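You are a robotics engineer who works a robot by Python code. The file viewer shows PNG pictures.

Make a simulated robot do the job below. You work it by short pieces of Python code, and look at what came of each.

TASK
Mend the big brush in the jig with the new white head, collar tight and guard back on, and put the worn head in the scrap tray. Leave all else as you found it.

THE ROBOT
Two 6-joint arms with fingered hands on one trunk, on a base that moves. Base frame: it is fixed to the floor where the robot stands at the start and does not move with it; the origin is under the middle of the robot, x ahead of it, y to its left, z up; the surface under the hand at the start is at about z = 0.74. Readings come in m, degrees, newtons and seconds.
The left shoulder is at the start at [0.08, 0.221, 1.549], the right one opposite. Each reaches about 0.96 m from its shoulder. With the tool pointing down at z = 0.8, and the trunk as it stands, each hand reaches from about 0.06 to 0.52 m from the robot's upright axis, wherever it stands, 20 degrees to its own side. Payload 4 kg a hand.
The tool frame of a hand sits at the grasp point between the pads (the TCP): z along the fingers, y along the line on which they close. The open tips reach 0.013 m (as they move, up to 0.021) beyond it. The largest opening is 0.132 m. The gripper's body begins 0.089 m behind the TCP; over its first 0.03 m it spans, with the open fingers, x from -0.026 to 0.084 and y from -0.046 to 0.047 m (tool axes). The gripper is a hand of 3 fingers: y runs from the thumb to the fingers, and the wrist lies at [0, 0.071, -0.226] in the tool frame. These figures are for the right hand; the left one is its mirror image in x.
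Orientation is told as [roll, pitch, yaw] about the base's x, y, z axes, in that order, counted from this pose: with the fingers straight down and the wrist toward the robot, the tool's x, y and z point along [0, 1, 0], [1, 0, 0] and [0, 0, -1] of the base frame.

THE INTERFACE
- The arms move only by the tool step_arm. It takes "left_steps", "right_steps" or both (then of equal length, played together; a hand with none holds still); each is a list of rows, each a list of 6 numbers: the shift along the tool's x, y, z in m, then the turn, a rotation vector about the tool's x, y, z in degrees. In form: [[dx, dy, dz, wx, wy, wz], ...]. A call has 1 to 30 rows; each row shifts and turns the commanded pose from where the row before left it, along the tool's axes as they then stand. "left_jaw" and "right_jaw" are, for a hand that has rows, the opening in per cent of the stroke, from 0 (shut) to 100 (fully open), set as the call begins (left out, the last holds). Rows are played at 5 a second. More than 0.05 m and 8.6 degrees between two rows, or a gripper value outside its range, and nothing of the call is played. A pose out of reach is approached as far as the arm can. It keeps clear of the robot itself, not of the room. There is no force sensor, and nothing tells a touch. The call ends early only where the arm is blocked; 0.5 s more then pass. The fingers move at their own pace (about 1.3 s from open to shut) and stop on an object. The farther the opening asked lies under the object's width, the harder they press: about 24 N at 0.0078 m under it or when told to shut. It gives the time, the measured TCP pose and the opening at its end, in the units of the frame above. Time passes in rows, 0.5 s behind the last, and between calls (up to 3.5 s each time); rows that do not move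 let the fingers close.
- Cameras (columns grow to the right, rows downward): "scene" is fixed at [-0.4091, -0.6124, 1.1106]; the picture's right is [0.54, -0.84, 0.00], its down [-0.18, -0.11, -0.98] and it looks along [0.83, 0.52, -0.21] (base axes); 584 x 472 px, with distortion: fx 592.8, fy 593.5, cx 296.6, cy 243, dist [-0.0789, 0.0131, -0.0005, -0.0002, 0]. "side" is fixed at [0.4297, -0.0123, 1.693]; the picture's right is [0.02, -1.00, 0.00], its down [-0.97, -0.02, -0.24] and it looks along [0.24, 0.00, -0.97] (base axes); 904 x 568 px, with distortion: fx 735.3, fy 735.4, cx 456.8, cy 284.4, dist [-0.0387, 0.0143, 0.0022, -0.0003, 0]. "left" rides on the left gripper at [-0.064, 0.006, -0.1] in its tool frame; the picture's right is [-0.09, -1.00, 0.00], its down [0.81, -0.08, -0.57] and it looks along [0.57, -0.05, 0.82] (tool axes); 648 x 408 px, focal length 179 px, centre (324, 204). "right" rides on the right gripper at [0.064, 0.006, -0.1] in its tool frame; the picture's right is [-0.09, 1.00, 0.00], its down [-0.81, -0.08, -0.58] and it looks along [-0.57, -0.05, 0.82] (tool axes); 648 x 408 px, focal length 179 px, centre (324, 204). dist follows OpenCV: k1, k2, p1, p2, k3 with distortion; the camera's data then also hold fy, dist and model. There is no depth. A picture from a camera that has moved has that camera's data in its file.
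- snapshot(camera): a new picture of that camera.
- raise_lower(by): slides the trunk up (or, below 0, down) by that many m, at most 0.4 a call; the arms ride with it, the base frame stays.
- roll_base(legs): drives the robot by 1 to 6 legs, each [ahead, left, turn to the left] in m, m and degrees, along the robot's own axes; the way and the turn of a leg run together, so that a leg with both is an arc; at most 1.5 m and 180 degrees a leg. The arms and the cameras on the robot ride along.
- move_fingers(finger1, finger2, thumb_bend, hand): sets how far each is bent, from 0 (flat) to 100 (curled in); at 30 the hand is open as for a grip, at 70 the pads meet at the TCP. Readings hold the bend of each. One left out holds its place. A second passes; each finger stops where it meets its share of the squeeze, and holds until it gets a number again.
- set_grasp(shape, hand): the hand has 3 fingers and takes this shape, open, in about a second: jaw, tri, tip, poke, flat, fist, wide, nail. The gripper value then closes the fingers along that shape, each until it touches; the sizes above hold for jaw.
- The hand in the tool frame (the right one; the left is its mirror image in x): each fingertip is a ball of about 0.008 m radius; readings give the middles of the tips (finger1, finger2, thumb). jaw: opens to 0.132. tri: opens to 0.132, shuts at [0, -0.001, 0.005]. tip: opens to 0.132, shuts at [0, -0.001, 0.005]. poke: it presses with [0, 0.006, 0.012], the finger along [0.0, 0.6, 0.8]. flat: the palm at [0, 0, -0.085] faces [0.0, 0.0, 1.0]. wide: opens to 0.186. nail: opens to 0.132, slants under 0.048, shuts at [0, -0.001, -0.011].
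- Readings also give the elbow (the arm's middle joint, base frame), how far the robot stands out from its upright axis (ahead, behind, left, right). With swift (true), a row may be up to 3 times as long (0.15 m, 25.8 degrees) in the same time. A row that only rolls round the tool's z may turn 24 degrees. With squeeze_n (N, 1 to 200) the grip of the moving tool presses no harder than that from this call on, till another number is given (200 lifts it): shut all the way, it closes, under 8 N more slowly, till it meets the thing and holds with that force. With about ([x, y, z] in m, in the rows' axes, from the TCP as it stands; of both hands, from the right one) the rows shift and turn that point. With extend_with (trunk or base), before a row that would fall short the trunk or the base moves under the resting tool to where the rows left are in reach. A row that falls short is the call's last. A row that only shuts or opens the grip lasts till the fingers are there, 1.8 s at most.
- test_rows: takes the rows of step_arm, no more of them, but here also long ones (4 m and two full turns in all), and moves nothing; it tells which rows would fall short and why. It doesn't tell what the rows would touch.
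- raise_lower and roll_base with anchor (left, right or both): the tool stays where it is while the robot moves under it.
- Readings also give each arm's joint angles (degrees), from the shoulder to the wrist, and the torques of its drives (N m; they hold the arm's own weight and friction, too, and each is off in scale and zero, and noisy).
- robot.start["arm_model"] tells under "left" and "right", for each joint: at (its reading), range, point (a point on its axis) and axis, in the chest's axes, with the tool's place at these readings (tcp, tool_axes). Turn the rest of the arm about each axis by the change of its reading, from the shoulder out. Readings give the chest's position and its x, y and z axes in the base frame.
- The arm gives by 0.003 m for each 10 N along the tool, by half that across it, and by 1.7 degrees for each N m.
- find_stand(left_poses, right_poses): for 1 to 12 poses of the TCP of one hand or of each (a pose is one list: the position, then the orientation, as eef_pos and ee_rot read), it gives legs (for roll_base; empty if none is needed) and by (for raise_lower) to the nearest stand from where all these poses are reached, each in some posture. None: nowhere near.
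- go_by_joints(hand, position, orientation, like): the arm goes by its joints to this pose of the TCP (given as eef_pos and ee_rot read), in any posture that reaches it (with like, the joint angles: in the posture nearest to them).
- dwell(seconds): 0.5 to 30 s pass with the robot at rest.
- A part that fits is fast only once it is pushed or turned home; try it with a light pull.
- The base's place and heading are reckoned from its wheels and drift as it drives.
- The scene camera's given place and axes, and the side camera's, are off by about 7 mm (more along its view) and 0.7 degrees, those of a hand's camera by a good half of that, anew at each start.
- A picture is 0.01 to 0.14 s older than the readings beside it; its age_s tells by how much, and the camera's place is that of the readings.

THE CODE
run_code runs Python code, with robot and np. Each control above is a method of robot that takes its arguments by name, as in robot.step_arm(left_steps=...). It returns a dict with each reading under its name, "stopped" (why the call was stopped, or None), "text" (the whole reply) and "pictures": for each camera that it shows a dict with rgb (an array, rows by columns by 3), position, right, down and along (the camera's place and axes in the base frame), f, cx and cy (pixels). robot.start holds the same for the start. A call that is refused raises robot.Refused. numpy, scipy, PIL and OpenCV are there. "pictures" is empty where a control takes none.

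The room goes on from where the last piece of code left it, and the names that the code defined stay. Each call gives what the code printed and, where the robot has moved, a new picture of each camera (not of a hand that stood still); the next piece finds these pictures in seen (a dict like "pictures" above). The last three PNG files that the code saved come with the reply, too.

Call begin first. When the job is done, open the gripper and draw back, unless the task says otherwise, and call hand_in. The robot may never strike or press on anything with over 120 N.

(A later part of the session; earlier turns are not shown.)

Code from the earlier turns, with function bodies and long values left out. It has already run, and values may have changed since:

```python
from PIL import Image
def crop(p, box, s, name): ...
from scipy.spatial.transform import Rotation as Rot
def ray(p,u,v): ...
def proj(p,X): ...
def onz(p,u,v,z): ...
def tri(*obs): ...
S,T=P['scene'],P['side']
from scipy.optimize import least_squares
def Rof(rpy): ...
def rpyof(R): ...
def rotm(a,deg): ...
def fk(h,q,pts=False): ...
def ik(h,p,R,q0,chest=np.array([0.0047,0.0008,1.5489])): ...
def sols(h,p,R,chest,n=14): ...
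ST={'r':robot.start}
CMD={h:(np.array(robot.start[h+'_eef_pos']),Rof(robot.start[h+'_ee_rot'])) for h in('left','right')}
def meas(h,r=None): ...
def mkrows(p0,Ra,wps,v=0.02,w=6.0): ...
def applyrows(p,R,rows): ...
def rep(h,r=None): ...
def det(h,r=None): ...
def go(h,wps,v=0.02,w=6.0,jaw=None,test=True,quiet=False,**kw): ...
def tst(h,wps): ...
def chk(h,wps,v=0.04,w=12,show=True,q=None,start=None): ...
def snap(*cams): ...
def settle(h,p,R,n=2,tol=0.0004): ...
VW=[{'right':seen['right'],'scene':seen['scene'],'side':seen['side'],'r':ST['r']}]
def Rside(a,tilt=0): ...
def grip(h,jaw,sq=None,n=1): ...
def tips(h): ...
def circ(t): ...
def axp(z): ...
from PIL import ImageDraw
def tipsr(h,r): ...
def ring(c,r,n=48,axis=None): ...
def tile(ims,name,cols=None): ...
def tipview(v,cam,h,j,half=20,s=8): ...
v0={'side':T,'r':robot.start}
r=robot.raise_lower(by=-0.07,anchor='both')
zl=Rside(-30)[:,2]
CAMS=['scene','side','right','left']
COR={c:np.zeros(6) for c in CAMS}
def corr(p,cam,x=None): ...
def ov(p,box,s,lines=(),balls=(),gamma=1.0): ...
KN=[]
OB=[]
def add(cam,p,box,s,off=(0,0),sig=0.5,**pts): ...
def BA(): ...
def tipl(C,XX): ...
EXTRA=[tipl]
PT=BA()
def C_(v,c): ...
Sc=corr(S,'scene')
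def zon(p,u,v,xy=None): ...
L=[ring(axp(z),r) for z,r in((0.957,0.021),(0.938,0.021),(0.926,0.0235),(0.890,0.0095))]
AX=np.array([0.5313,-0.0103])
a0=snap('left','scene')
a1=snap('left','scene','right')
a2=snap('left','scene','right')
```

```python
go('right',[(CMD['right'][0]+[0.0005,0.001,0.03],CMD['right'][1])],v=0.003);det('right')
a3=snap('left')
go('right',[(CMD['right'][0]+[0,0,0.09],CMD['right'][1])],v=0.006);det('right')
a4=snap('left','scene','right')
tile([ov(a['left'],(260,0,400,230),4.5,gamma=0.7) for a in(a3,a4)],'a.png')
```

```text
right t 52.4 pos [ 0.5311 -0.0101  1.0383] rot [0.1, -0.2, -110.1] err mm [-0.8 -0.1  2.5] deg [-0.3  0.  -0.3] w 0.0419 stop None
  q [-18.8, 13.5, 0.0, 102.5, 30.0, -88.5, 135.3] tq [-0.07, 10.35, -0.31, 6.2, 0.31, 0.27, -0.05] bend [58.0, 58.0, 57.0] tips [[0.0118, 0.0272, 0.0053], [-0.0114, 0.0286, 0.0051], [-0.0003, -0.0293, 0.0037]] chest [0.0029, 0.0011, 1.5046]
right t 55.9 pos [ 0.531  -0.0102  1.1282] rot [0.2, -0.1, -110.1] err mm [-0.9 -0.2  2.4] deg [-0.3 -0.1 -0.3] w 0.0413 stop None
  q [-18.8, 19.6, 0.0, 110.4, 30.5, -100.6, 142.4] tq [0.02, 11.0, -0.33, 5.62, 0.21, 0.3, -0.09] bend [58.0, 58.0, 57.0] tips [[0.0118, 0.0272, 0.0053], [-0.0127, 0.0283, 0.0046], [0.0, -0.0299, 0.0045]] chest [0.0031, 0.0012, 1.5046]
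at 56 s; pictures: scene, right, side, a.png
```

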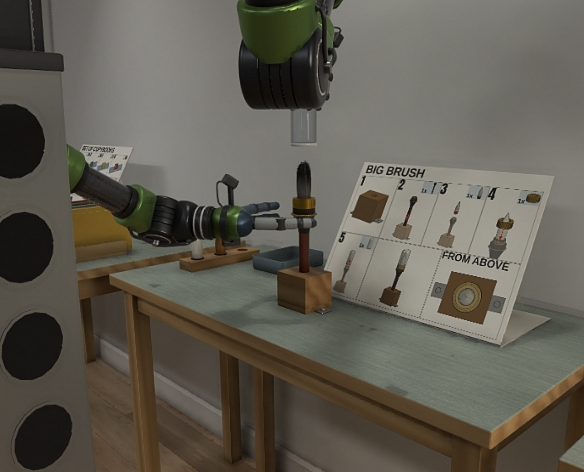

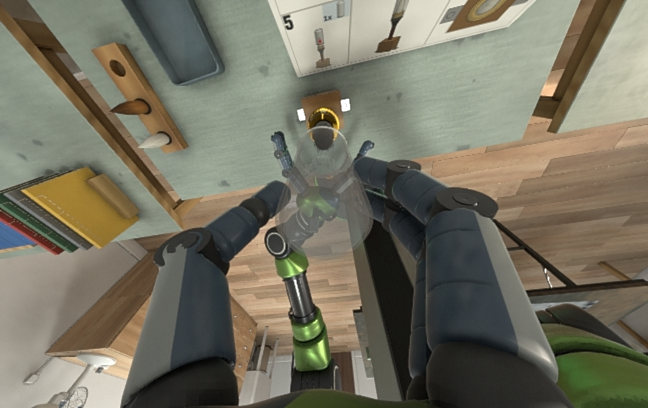

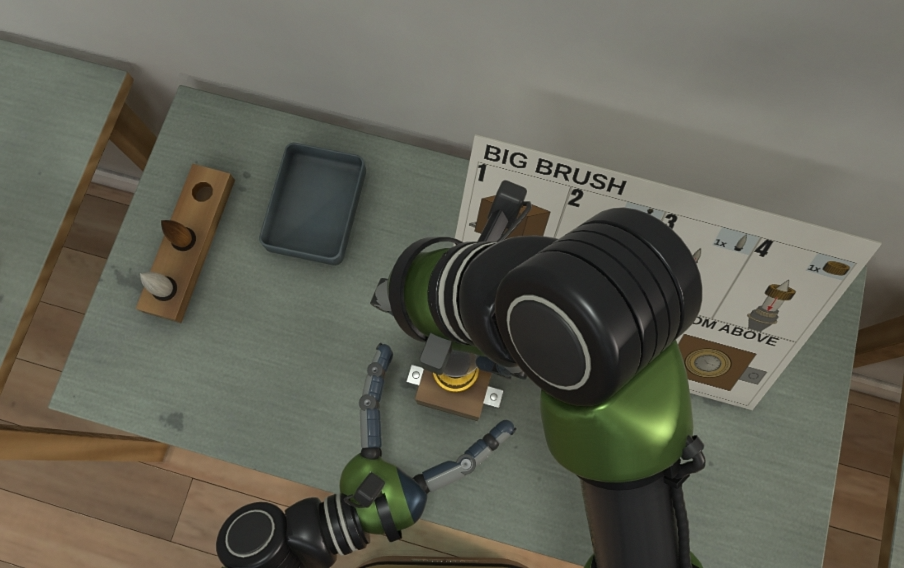

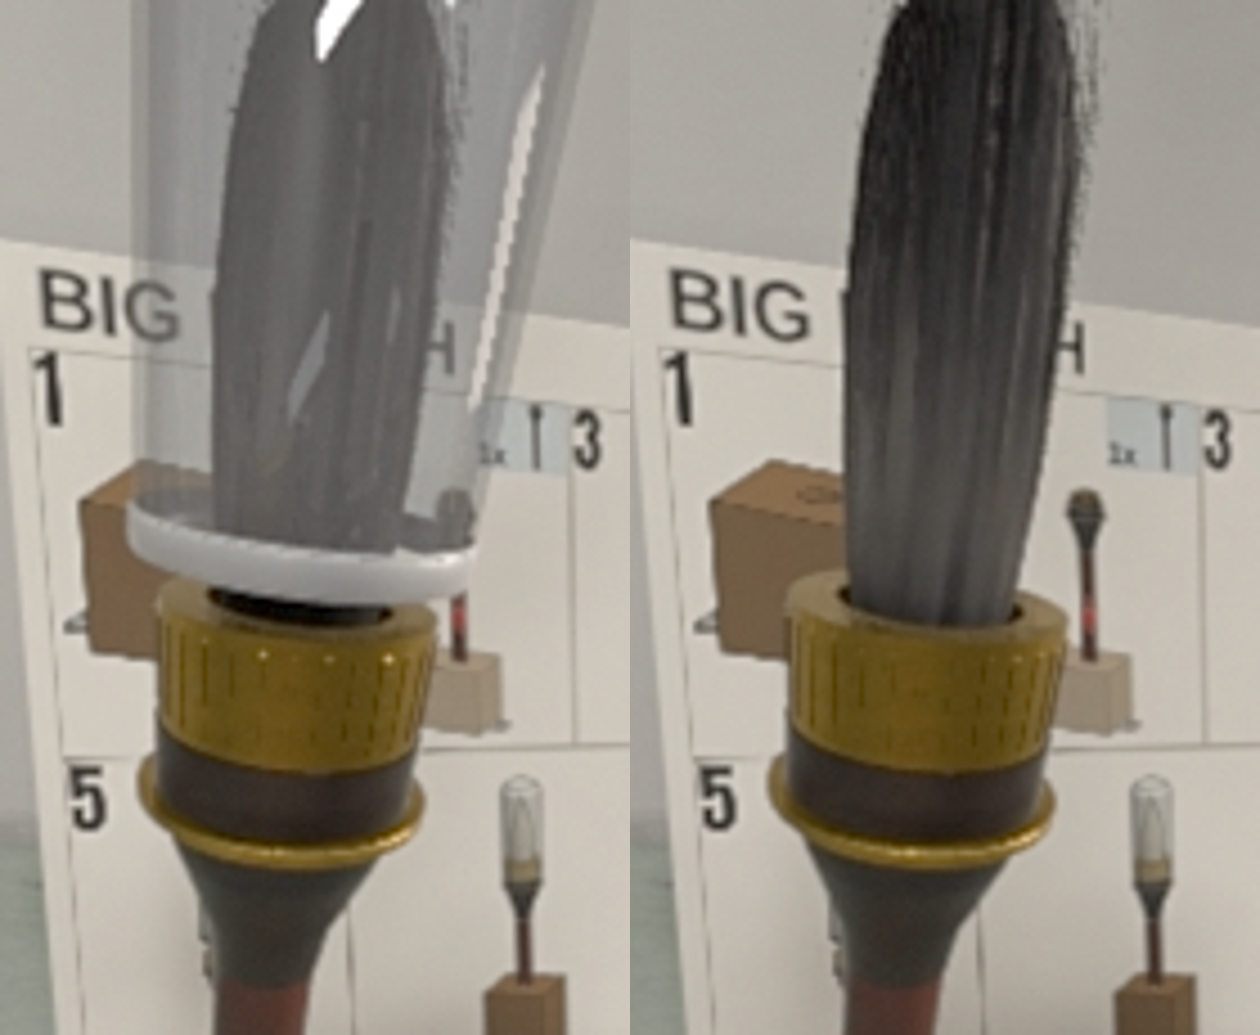

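```python
GP=np.array([0.43,-0.25])
wp=[([0.47,-0.17,1.11],[0,0,-115]),([GP[0],GP[1],1.0],[0,0,-110]),([GP[0],GP[1],0.83],[0,0,-110])]
chk('right',wp,v=0.08)
go('right',wp,v=0.02);det('right')
a=snap('scene','right','left')
p,R=meas('right')
L=[ring([p[0],p[1],p[2]-0.079],0.024),ring([p[0],p[1],0.74],0.024)]
u,v=proj(C_(a,'scene'),p)[0].astype(int)
tile([ov(C_(a,'scene'),(u-50,v-30,u+50,v+90),7,L)],'a.png')
```

```text
[ 0.511 -0.063  1.121] [  -0.    0. -112.] [ -13.   15.  116.   33. -103.  140.] 0.0
[ 0.491 -0.117  1.115] [  -0.    0. -113.] [  -6.   10.  121.   36. -106.  137.] 0.0
[ 0.47 -0.17  1.11] [   0.    0. -115.] [   2.    6.  125.   39. -109.  133.] 0.0
[ 0.45  -0.21   1.055] [   0.    0. -112.] [   9.    0.  122.   41. -106.  121.] 0.0
[ 0.43 -0.25  1.  ] [   0.    0. -110.] [  16.   -4.  117.   42. -105.  108.] 0.0
[ 0.43  -0.25   0.943] [   0.    0. -110.] [ 16.  -6. 109.  40. -98. 101.] 0.0
[ 0.43  -0.25   0.887] [   0.    0. -110.] [ 16.  -6. 100.  40. -91.  95.] 0.0
[ 0.43 -0.25  0.83] [   0.    0. -110.] [ 16.  -5.  89.  40. -83.  89.] 0.0
right t 61.7 pos [ 0.4278 -0.251   0.8303] rot [0.1, -0.2, -110.1] err mm [-2.2 -1.   0.3] deg [-0.2 -0.  -0.1] w 0.0418 stop None
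  q [16.4, -5.8, 0.0, 90.5, 40.0, -83.6, 89.3] tq [0.37, 4.78, -0.23, 6.06, 0.53, 0.06, -0.16] bend [59.0, 58.0, 57.0] tips [[0.0118, 0.0272, 0.0053], [-0.0127, 0.0283, 0.0046], [0.0, -0.0299, 0.0045]] chest [0.0019, -0.0002, 1.5042]
at 62 s; pictures: scene, right, side, a.png
```

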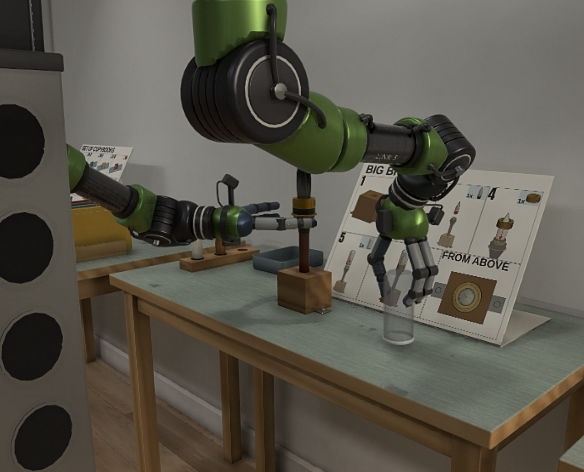

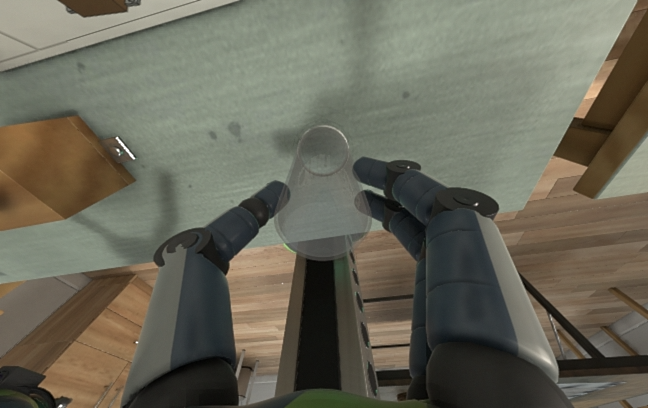

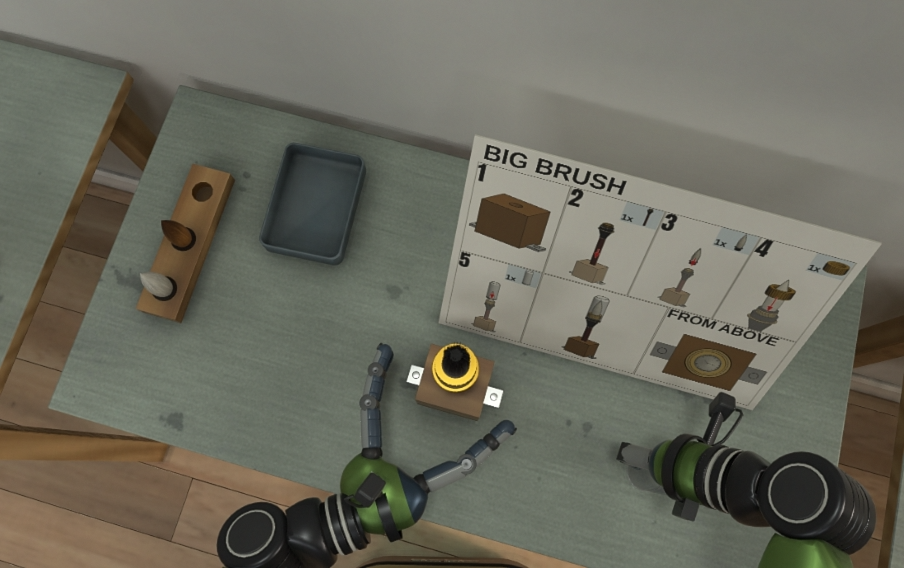

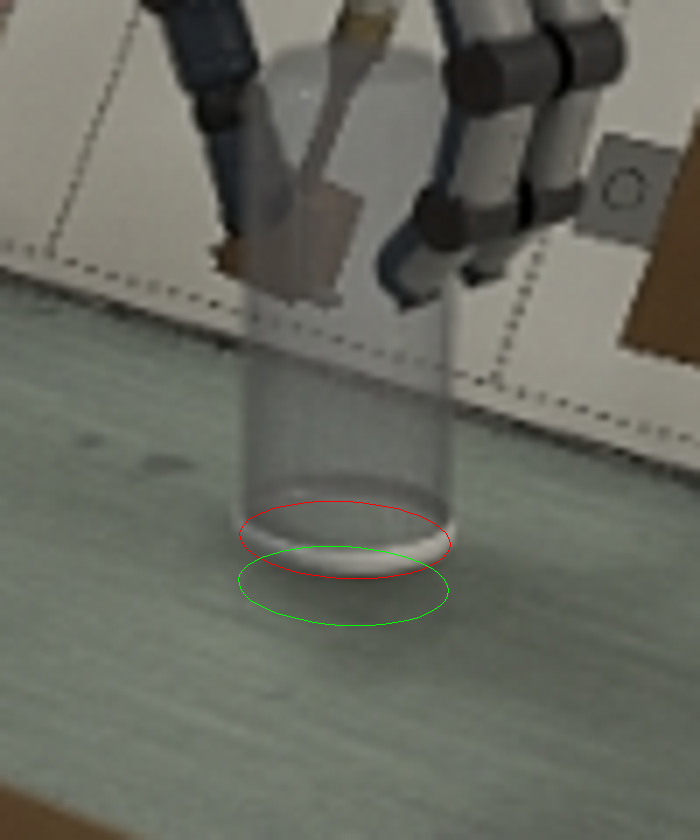

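```python
def rel(h,d,v=0.002,**kw): return go(h,[(CMD[h][0]+np.array(d,float),CMD[h][1])],v=v,**kw)
rel('right',[0,0,-0.007]);det('right')
for i in range(4):
    rel('right',[0,0,-0.002],v=0.001);det('right')
    if (meas('right')[0]-CMD['right'][0])[2]>0.0022: break
a=snap('scene','right')
p,R=meas('right')
L=[ring([p[0],p[1],p[2]-0.079],0.024),ring([p[0],p[1],0.74],0.024)]
tile([ov(C_(a,'scene'),(u-50,v-30,u+50,v+90),7,L)],'a.png')
```

```text
right t 62.9 pos [ 0.4283 -0.2501  0.8245] rot [0.1, -0.2, -110.2] err mm [-1.7 -0.1  1.5] deg [-0.2 -0.  -0.2] w 0.0418 stop None
  q [16.5, -5.6, 0.0, 89.2, 40.1, -82.7, 88.6] tq [0.29, 4.98, -0.46, 5.26, 0.54, 0.07, -0.06] bend [59.0, 58.0, 57.0] tips [[0.0118, 0.0272, 0.0053], [-0.0127, 0.0283, 0.0046], [0.0, -0.0299, 0.0045]] chest [0.0018, -0.0002, 1.5042]
right t 63.5 pos [ 0.4286 -0.251   0.8225] rot [0.1, -0.2, -110.2] err mm [-1.4 -1.   1.5] deg [-0.2 -0.  -0.2] w 0.0418 stop None
  q [16.5, -5.5, 0.0, 88.7, 40.1, -82.4, 88.4] tq [0.05, 5.99, -0.49, 5.32, 0.54, 0.14, -0.12] bend [59.0, 58.0, 57.0] tips [[0.0118, 0.0272, 0.0053], [-0.0127, 0.0283, 0.0046], [0.0, -0.0299, 0.0045]] chest [0.0019, -0.0002, 1.5042]
right t 64.1 pos [ 0.428  -0.2515  0.8202] rot [0.1, -0.2, -110.2] err mm [-2.  -1.5  1.2] deg [-0.2 -0.  -0.2] w 0.0418 stop None
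  q [16.5, -5.5, 0.0, 88.4, 40.1, -82.2, 88.1] tq [0.09, 5.63, -0.74, 5.67, 0.56, 0.02, -0.1] bend [59.0, 58.0, 57.0] tips [[0.0118, 0.0272, 0.0053], [-0.0127, 0.0283, 0.0046], [0.0, -0.0299, 0.0045]] chest [0.0018, -0.0002, 1.5042]
right t 64.8 pos [ 0.428  -0.2524  0.8174] rot [0.1, -0.2, -110.1] err mm [-2.  -2.4  0.4] deg [-0.2 -0.  -0.1] w 0.0418 stop None
  q [16.5, -5.4, 0.0, 87.8, 40.2, -81.9, 87.8] tq [-0.15, 5.94, -0.67, 5.86, 0.46, 0.03, -0.13] bend [59.0, 58.0, 57.0] tips [[0.0118, 0.0272, 0.0053], [-0.0127, 0.0283, 0.0046], [0.0, -0.0299, 0.0045]] chest [0.0018, -0.0002, 1.5042]
right t 65.5 pos [ 0.4285 -0.2508  0.8173] rot [0.2, -0.2, -110.2] err mm [-1.5 -0.8  2.3] deg [-0.3 -0.1 -0.2] w 0.0419 stop None
  q [16.5, -5.3, 0.0, 87.6, 40.2, -81.7, 87.7] tq [-0.17, 3.64, -0.43, 4.34, 0.23, -0.03, -0.03] bend [59.0, 58.0, 57.0] tips [[0.0118, 0.0272, 0.0053], [-0.0127, 0.0283, 0.0046], [0.0, -0.0299, 0.0045]] chest [0.0016, 0.0, 1.5043]
at 66 s; pictures: scene, right, side, a.png
```

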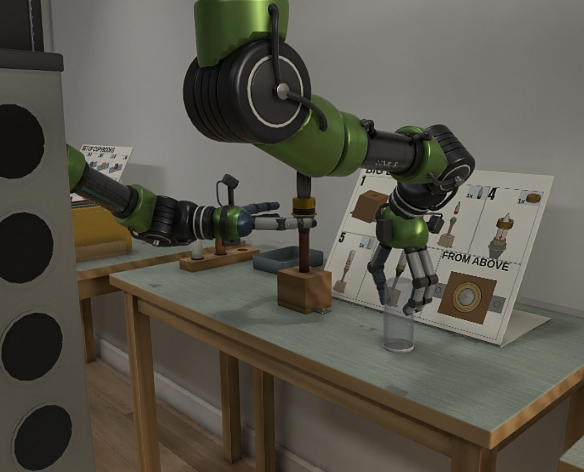

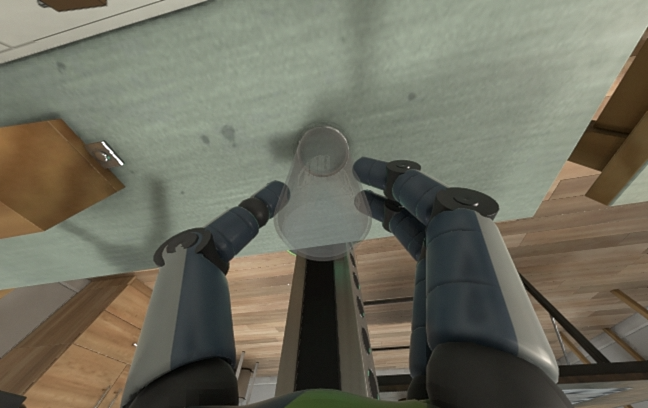

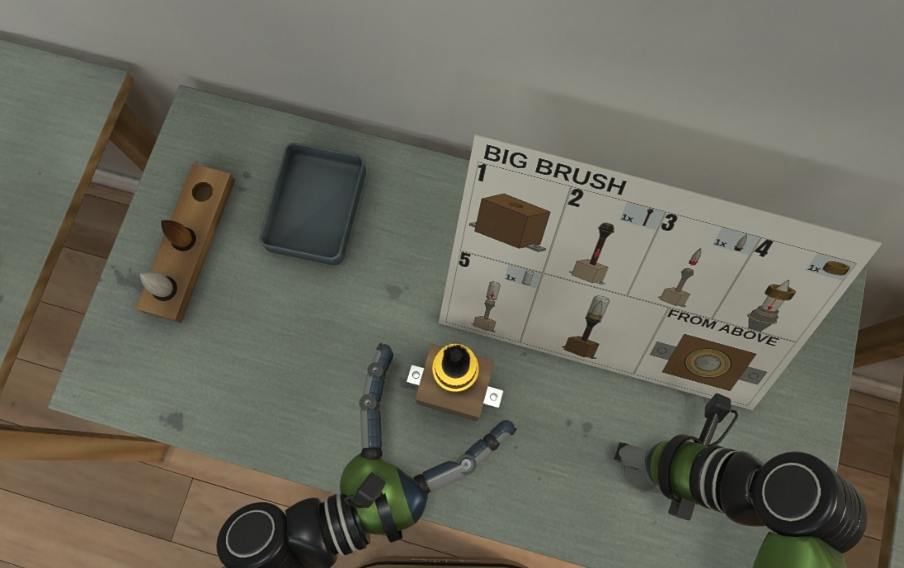

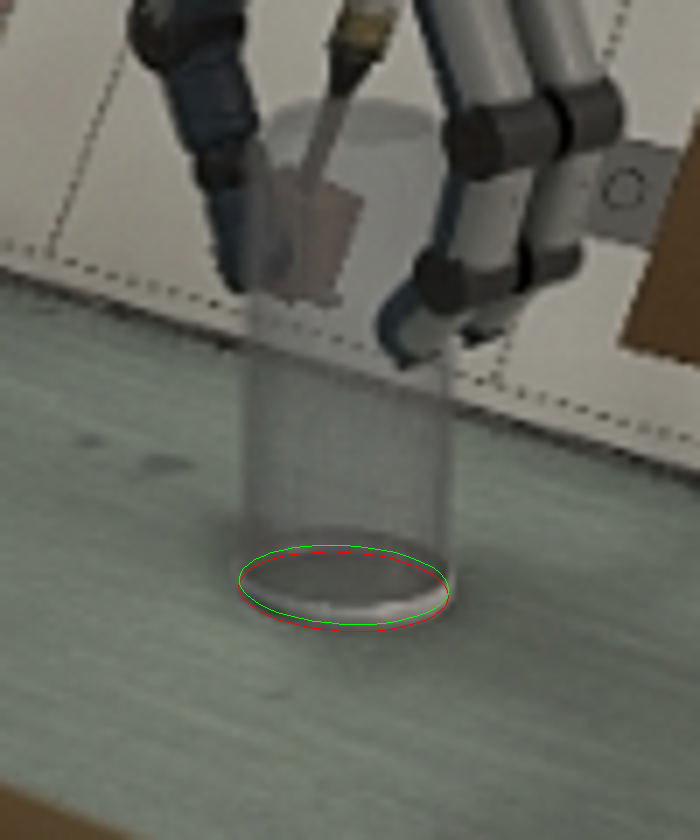

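```python
rel('right',[0,0,0.001],v=0.001)
GUARD_TAB=meas('right')
grip('right',60,n=3);det('right')
rel('right',[0,0,0.07],v=0.012)
wp=[([0.44,-0.22,1.03],[0,0,-115]),([0.48,-0.12,1.07],[0,0,-125]),(axp(1.07),[0,0,-138]),(axp(1.0),[0,0,-138])]
chk('right',wp+[(axp(0.95),[0,0,-138]),(axp(0.95),[0,0,-54])],v=0.1,w=30)
tst('right',wp+[(axp(0.95),[0,0,-138]),(axp(0.95),[0,0,-54])])
go('right',wp,jaw=55)
```

```text
right t 65.9 pos [ 0.4286 -0.2507  0.8174] rot [0.2, -0.2, -110.2] err mm [-1.4 -0.7  1.4] deg [-0.3 -0.1 -0.2] w 0.0419 stop None
  q [16.5, -5.3, 0.0, 87.6, 40.2, -81.7, 87.7] tq [-0.1, 5.04, -0.37, 6.02, 0.46, -0.02, -0.09] bend [46.0, 47.0, 47.0] tips [[0.012, 0.0465, 0.0054], [-0.0121, 0.0475, 0.0044], [-0.0002, -0.0485, 0.0036]] chest [0.0018, -0.0002, 1.5042]
right t 69.4 pos [ 0.4275 -0.2513  0.8863] rot [0.1, -0.2, -110.2] err mm [-2.5 -1.3  0.3] deg [-0.2 -0.  -0.2] w 0.0773 stop None
[ 0.435 -0.235  0.958] [   0.    0. -112.] [ 13.  -6. 111.  40. -96. 107.] 0.0
[ 0.44 -0.22  1.03] [   0.    0. -115.] [  11.   -3.  121.   40. -103.  119.] 0.0
[ 0.46 -0.17  1.05] [   0.    0. -120.] [  2.  -0. 122.  35. -98. 131.] 0.0
[ 0.48 -0.12  1.07] [   0.    0. -125.] [ -7.   3. 121.  29. -95. 142.] 0.0
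[ 0.506 -0.065  1.07 ] [  -0.    0. -131.] [-15.   8. 116.  21. -89. 153.] 0.0
[ 0.531 -0.01   1.07 ] [   0.    0. -138.] [-22.  13. 109.  13. -84. 163.] 0.0
[ 0.531 -0.01   1.   ] [   0.    0. -138.] [-22.   9. 101.  13. -73. 161.] 0.0
[ 0.531 -0.01   0.95 ] [   0.    0. -138.] [-22.   8.  94.  14. -65. 159.] 0.0
[ 0.531 -0.01   0.95 ] [   0.    0. -110.] [-19.  11.  90.  31. -76. 128.] 0.0
[ 0.531 -0.01   0.95 ] [ -0.   0. -82.] [-17.  16.  84.  39. -92. 103.] 0.0
[ 0.531 -0.01   0.95 ] [ -0.   0. -54.] [ -17.   22.   75.   40. -107.   80.] 0.0
every row is in reach
right fingertips at the last pose, as now bent (base frame): [[0.567, -0.042, 0.946], [0.548, -0.056, 0.946], [0.501, 0.029, 0.947]]
right t 74.9 pos [ 0.5289 -0.0127  1.0019] rot [-0.1, -0.1, -138.0] err mm [-2.4 -2.4  1.9] deg [ 0.   0.1 -0. ] w 0.072 stop None
at 75 s; pictures: scene, right, side
```

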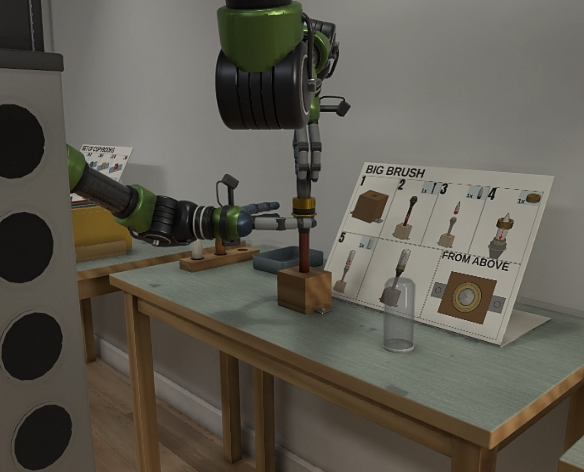

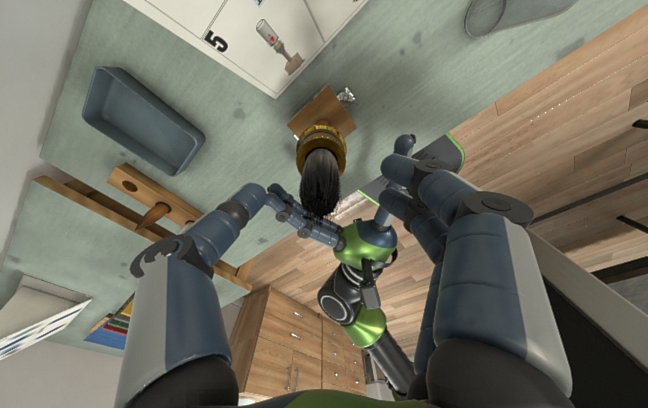

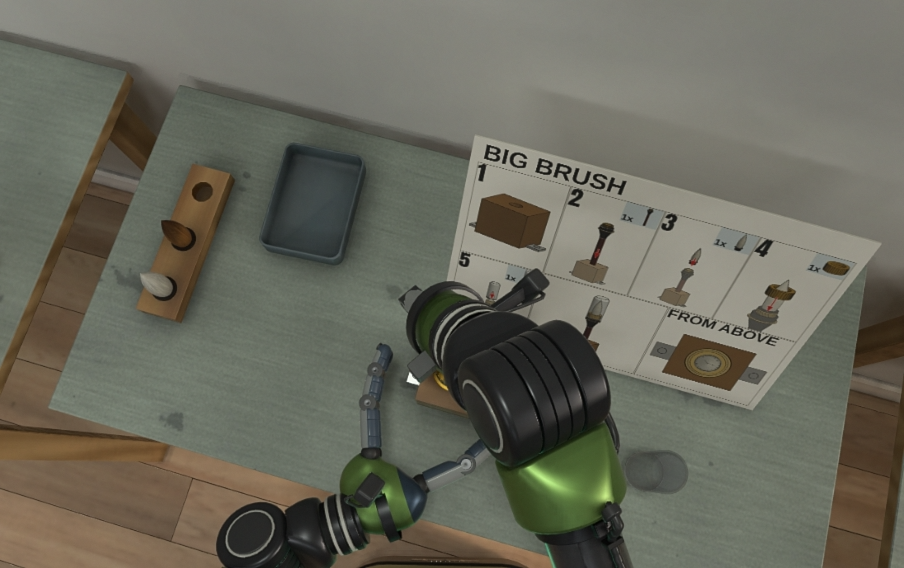

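```python
go('left',[(axp(0.905)-0.028*zl,Rside(-30,0))],v=0.005)
go('right',[(axp(0.949)+[0.0015,0.0008,0],[0,0,-138])],v=0.008,jaw=48);det('right')
b0=snap('left','right')
grip('right',0,4,n=5);rep('right');det('right');print(circ(tips('right')),tips('right')[:,2])
grip('right',0,24,n=2);rep('right');det('right');print(circ(tips('right')))
b1=snap('left','right')
def turn(h,deg,dz=0,w=5,**kw):
    p,R=CMD[h];return go(h,[(p+[0,0,dz],rotm([0,0,1],deg)@R)],w=w,**kw)
turn('right',20,w=3);det('right')
b2=snap('left','right')
tile([ov(a['left'],(240,40,410,270),3.5,gamma=0.7) for a in(b0,b1,b2)],'a.png')
```

```text
left t 76.2 pos [0.5049 0.0034 0.9043] rot [-89.9, 0.1, 59.9] err mm [-2.2 -0.3 -0.7] deg [-0.   0.1 -0.1] w 0.1319 stop None
right t 78.2 pos [ 0.533  -0.0107  0.9507] rot [-0.1, -0.1, -137.9] err mm [ 0.2 -1.2  1.7] deg [0.  0.1 0.1] w 0.0624 stop None
  q [-22.2, 7.6, 0.0, 95.3, 13.9, -65.4, 158.7] tq [0.37, 8.69, -0.72, 6.06, 0.11, 0.39, -0.1] bend [51.0, 51.0, 51.0] tips [[0.0121, 0.04, 0.0049], [-0.0113, 0.0389, 0.0044], [0.0001, -0.0394, 0.0037]] chest [0.0029, 0.0002, 1.5043]
right t 80.7 pos [ 0.5334 -0.0106  0.9503] rot [-0.1, -0.1, -138.0] err mm [ 0.6 -1.1  1.3] deg [ 0.   0.1 -0. ] w 0.0355 stop None
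  q [-22.2, 7.7, 0.0, 95.2, 13.9, -65.3, 158.6] tq [-0.1, 8.72, 0.08, 6.15, 0.07, 0.15, -0.09] bend [60.0, 59.0, 59.0] tips [[0.0116, 0.025, 0.0053], [-0.0116, 0.0257, 0.005], [0.0003, -0.0269, 0.0044]] chest [0.003, 0.0002, 1.5043]
(array([ 0.5325, -0.0104]), np.float64(0.027429273689069743)) [0.945  0.9454 0.9459]
right t 81.4 pos [ 0.5314 -0.0106  0.9496] rot [-0.1, -0.2, -138.0] err mm [-1.4 -1.1  0.6] deg [-0.1  0.2 -0. ] w 0.0351 stop None
  q [-22.2, 7.7, 0.0, 95.1, 13.9, -65.3, 158.7] tq [-1.06, 8.97, -0.52, 6.24, 0.17, 0.24, 0.0] bend [61.0, 60.0, 59.0] tips [[0.0122, 0.0242, 0.0049], [-0.0124, 0.0253, 0.0056], [-0.0004, -0.0254, 0.0027]] chest [0.0039, 0.0008, 1.503]
(array([ 0.5297, -0.0105]), np.float64(0.026606800784076484))
right t 83.3 pos [ 0.5312 -0.0101  0.9497] rot [0.3, 0.0, -118.5] err mm [-1.6 -0.6  0.7] deg [-0.1 -0.3 -0.5] w 0.035 stop None
  q [-19.7, 9.3, 0.0, 93.1, 26.6, -72.1, 136.7] tq [0.16, 9.48, -0.44, 6.26, 0.34, -0.27, 0.0] bend [61.0, 60.0, 59.0] tips [[0.0122, 0.0242, 0.0049], [-0.0124, 0.0253, 0.0056], [-0.0004, -0.0254, 0.0027]] chest [0.0041, 0.0007, 1.503]
at 83 s; pictures: scene, right, left, side, a.png
```

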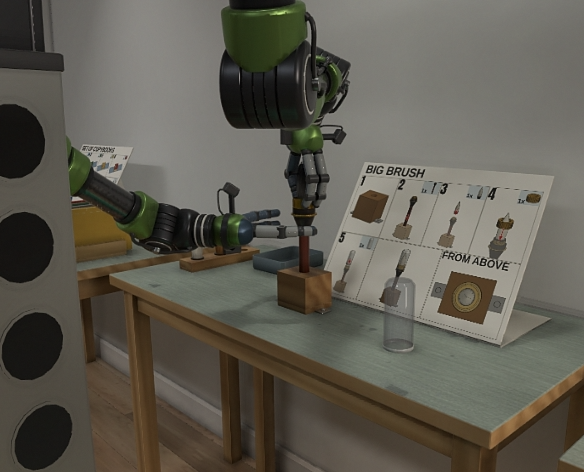

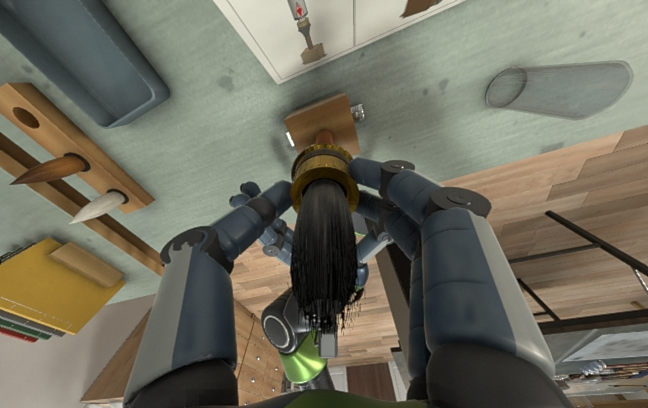

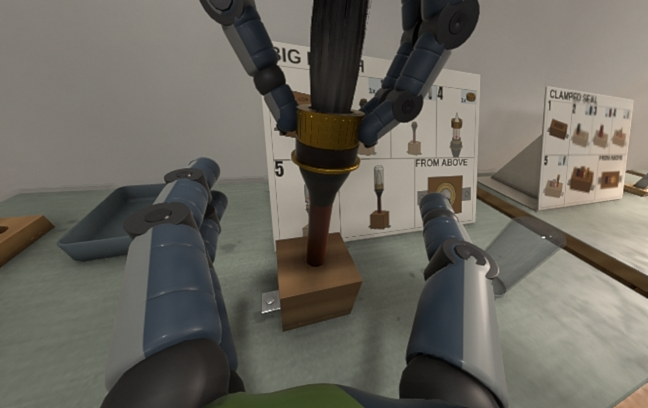

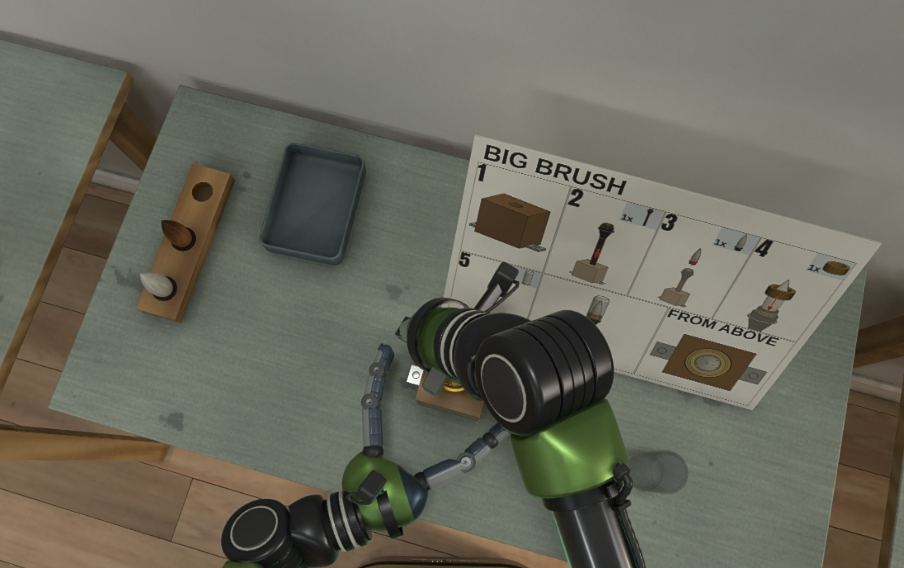

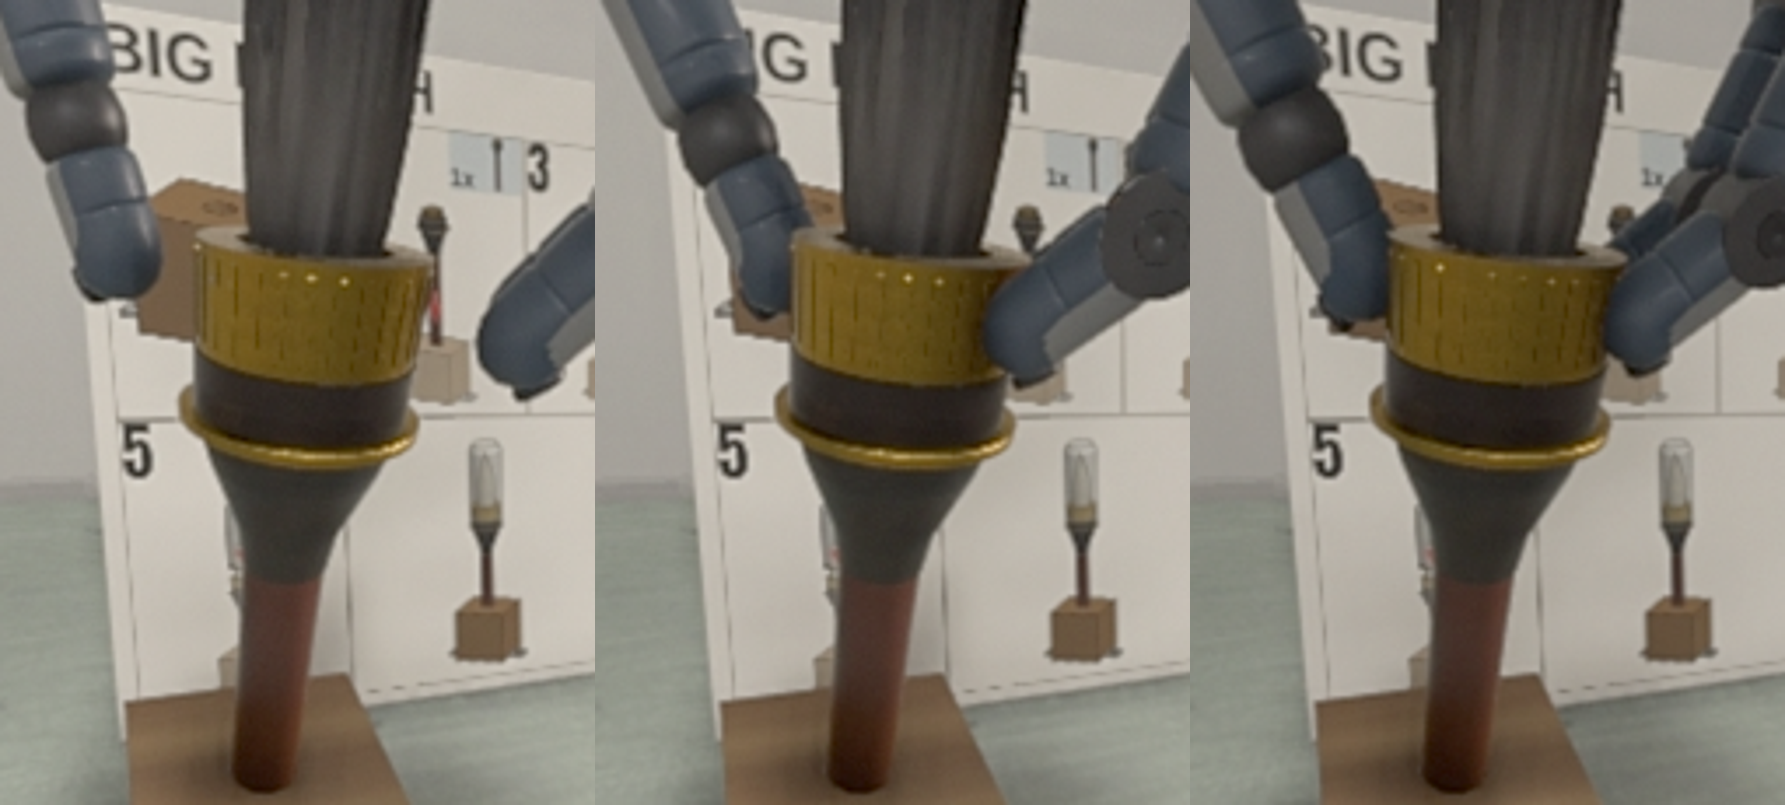

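```python
turn('right',63,dz=0.0005,w=5);det('right')
b3=snap('left','right')
tile([ov(a['left'],(270,90,390,200),5,gamma=0.7) for a in(b1,b2,b3)]+[ov(a['right'],(265,125,385,235),5,gamma=0.6) for a in(b1,b2,b3)],'a.png',3)
TOT=83
```

```text
right t 86.3 pos [ 0.5312 -0.0091  0.9496] rot [0.1, -0.1, -55.1] err mm [-1.6  0.4  0.1] deg [-0.  -0.1 -0.1] w 0.0349 stop None
  q [-17.4, 20.7, 0.0, 77.3, 39.9, -107.3, 81.4] tq [1.51, 11.21, -0.56, 5.87, -0.54, -0.6, 0.04] bend [61.0, 60.0, 59.0] tips [[0.0121, 0.023, 0.0051], [-0.0124, 0.0253, 0.0056], [-0.0004, -0.0254, 0.0027]] chest [0.0049, 0.0025, 1.5039]
at 86 s; pictures: scene, right, side, a.png
```

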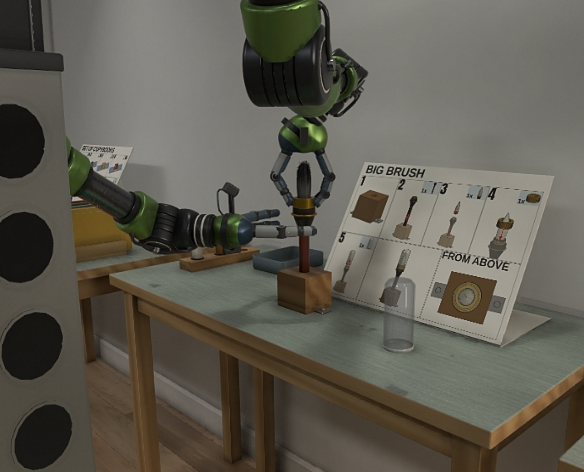

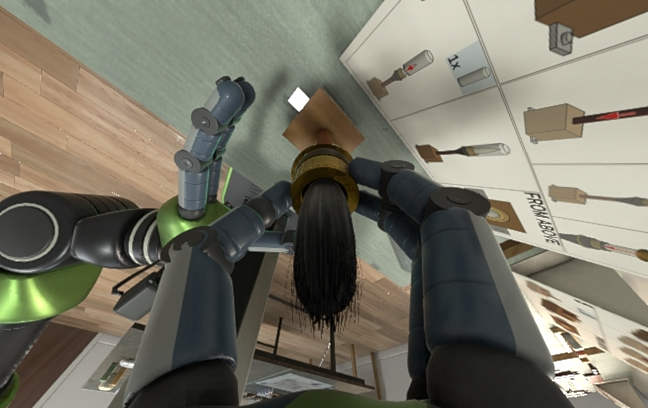

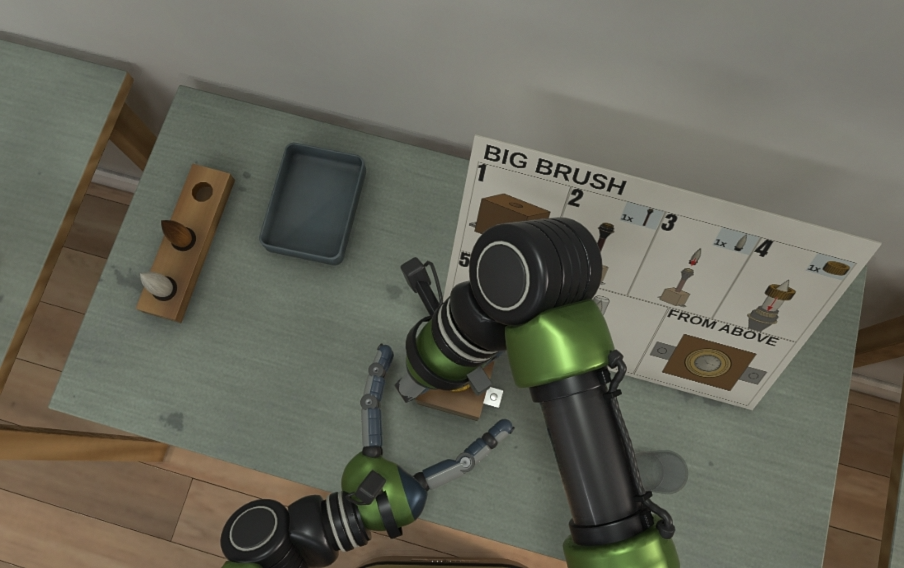

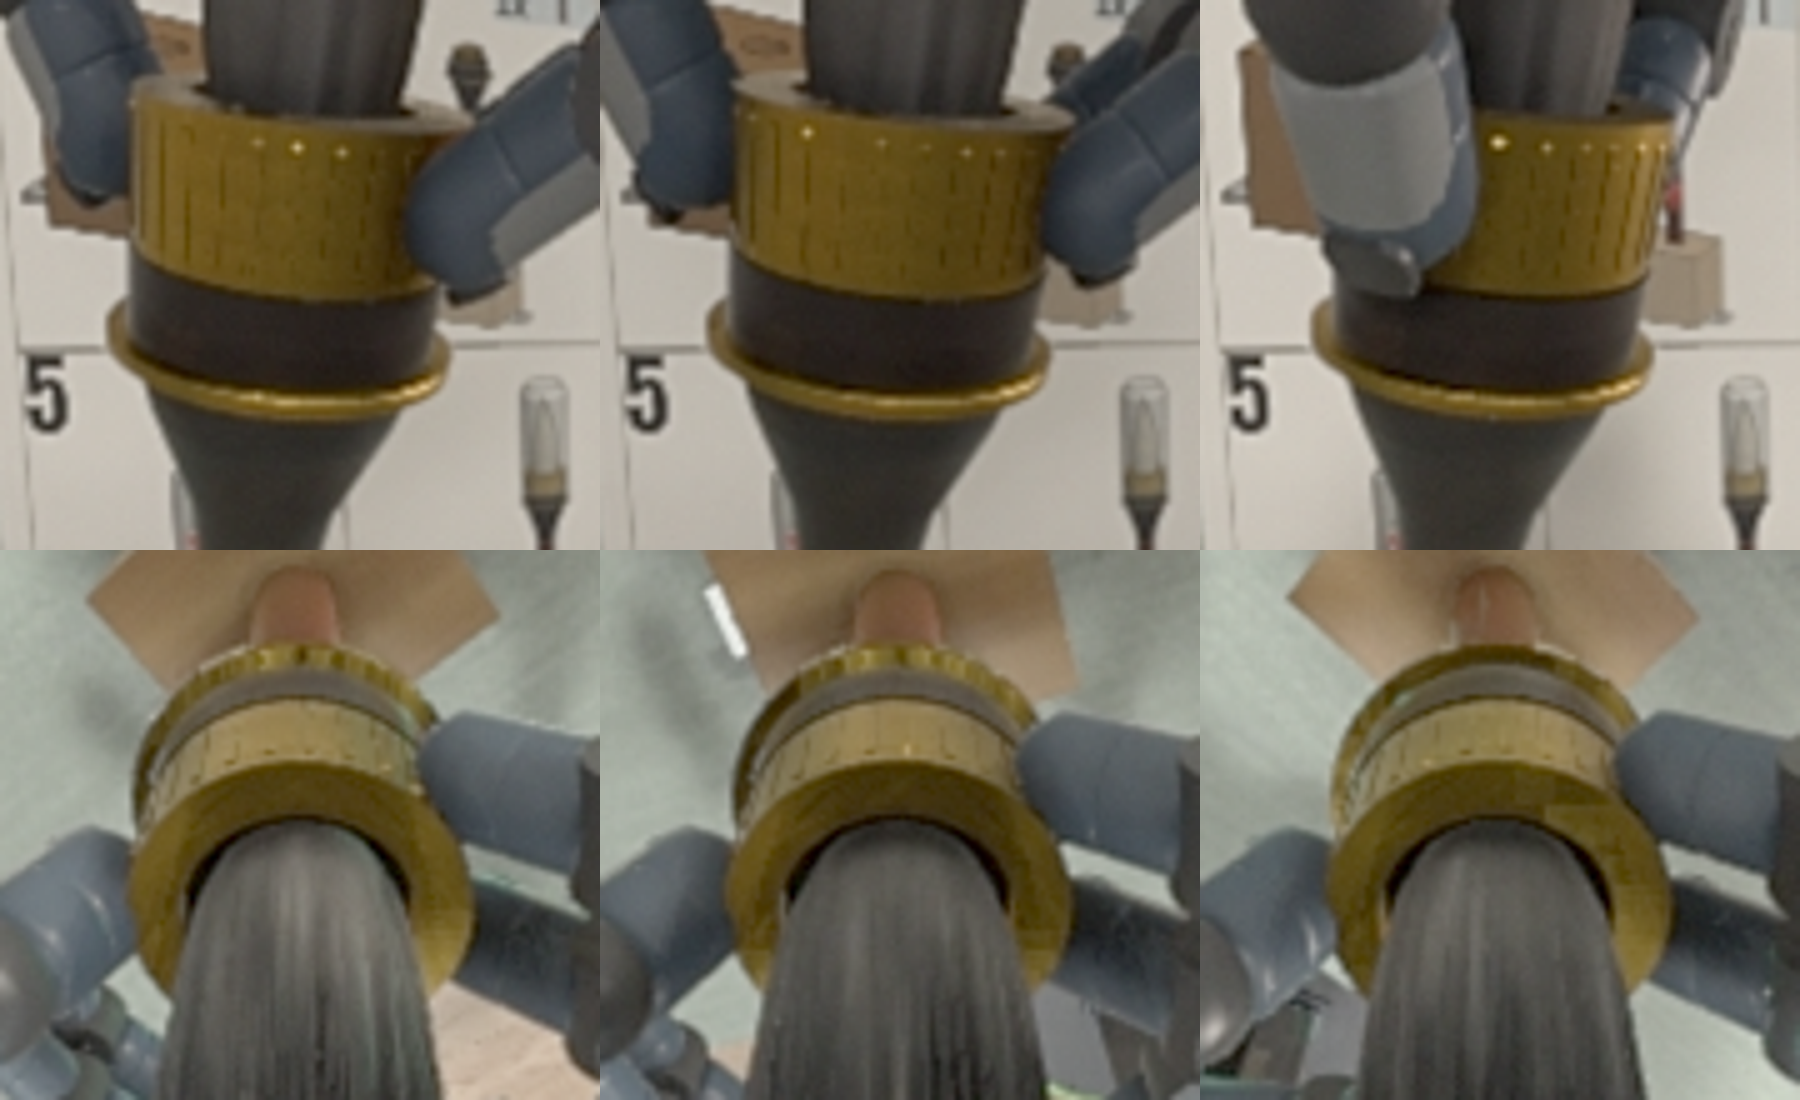

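```python
OFF=np.array([0.0004,0.0,0])
ZC=0.949
def stroke(y0,y1,z,dz,sq=20,w=6,op=45):
    grip('right',op,n=2)
    go('right',[(axp(z)+OFF,[0,0,y0])],w=8,quiet=True)
    grip('right',0,5,n=3);c=circ(tips('right'));zt=tips('right')[:,2].mean()
    grip('right',0,sq,n=2)
    turn('right',y1-y0,dz=dz,w=w);det('right');print('   centre',c,'tipz',round(zt,4))
    return snap('left','right')
BS=[b3]
for i in range(3):
    ZC+=0.0005
    BS.append(stroke(-138,-55,ZC,0.0007));TOT+=83
tile([ov(a['left'],(290,90,380,190),5,gamma=0.7) for a in BS]+[ov(a['right'],(280,125,370,225),5,gamma=0.6) for a in BS],'a.png',4)
```

```text
right t 96.5 pos [ 0.5304 -0.0102  0.9507] rot [-0.3, -0.2, -55.3] err mm [-1.3  0.1  0.5] deg [-0.3  0.1 -0.3] w 0.0354 stop None
  q [-17.4, 20.5, 0.0, 77.8, 39.7, -107.5, 81.9] tq [0.64, 11.39, -0.65, 5.08, 0.08, -0.6, 0.22] bend [61.0, 61.0, 59.0] tips [[0.0123, 0.024, 0.0048], [-0.0122, 0.0227, 0.0052], [0.0002, -0.0259, 0.0032]] chest [0.0039, 0.0009, 1.5035]
   centre (array([ 0.5313, -0.0103]), np.float64(0.027432835391727448)) tipz 0.9456
right t 107.2 pos [ 0.5312 -0.0112  0.9525] rot [0.1, -0.3, -55.2] err mm [-0.5 -0.9  1.8] deg [-0.2 -0.3 -0.2] w 0.0339 stop None
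  q [-17.3, 20.4, 0.0, 78.2, 39.9, -107.6, 81.8] tq [2.2, 12.74, -0.85, 7.57, 0.13, -0.4, -0.07] bend [61.0, 61.0, 59.0] tips [[0.0124, 0.0228, 0.0046], [-0.0123, 0.0226, 0.0049], [-0.0002, -0.0259, 0.004]] chest [0.0033, -0.0001, 1.5027]
   centre (array([ 0.5301, -0.0114]), np.float64(0.02722220180209739)) tipz 0.9462
right t 117.8 pos [ 0.5309 -0.0103  0.9547] rot [0.3, -0.2, -55.1] err mm [-0.8  0.   3.5] deg [ 0.  -0.4 -0.1] w 0.0334 stop None
  q [-17.4, 20.3, 0.0, 78.7, 39.9, -107.7, 81.9] tq [0.2, 11.03, -0.77, 6.27, 0.08, -0.72, 0.11] bend [61.0, 61.0, 59.0] tips [[0.0121, 0.0235, 0.0049], [-0.012, 0.0243, 0.0047], [0.0006, -0.0264, 0.0037]] chest [0.0029, 0.0004, 1.5048]
   centre (array([ 0.5296, -0.0093]), np.float64(0.026649486032503857)) tipz 0.9478
at 118 s; pictures: scene, right, side, a.png
```

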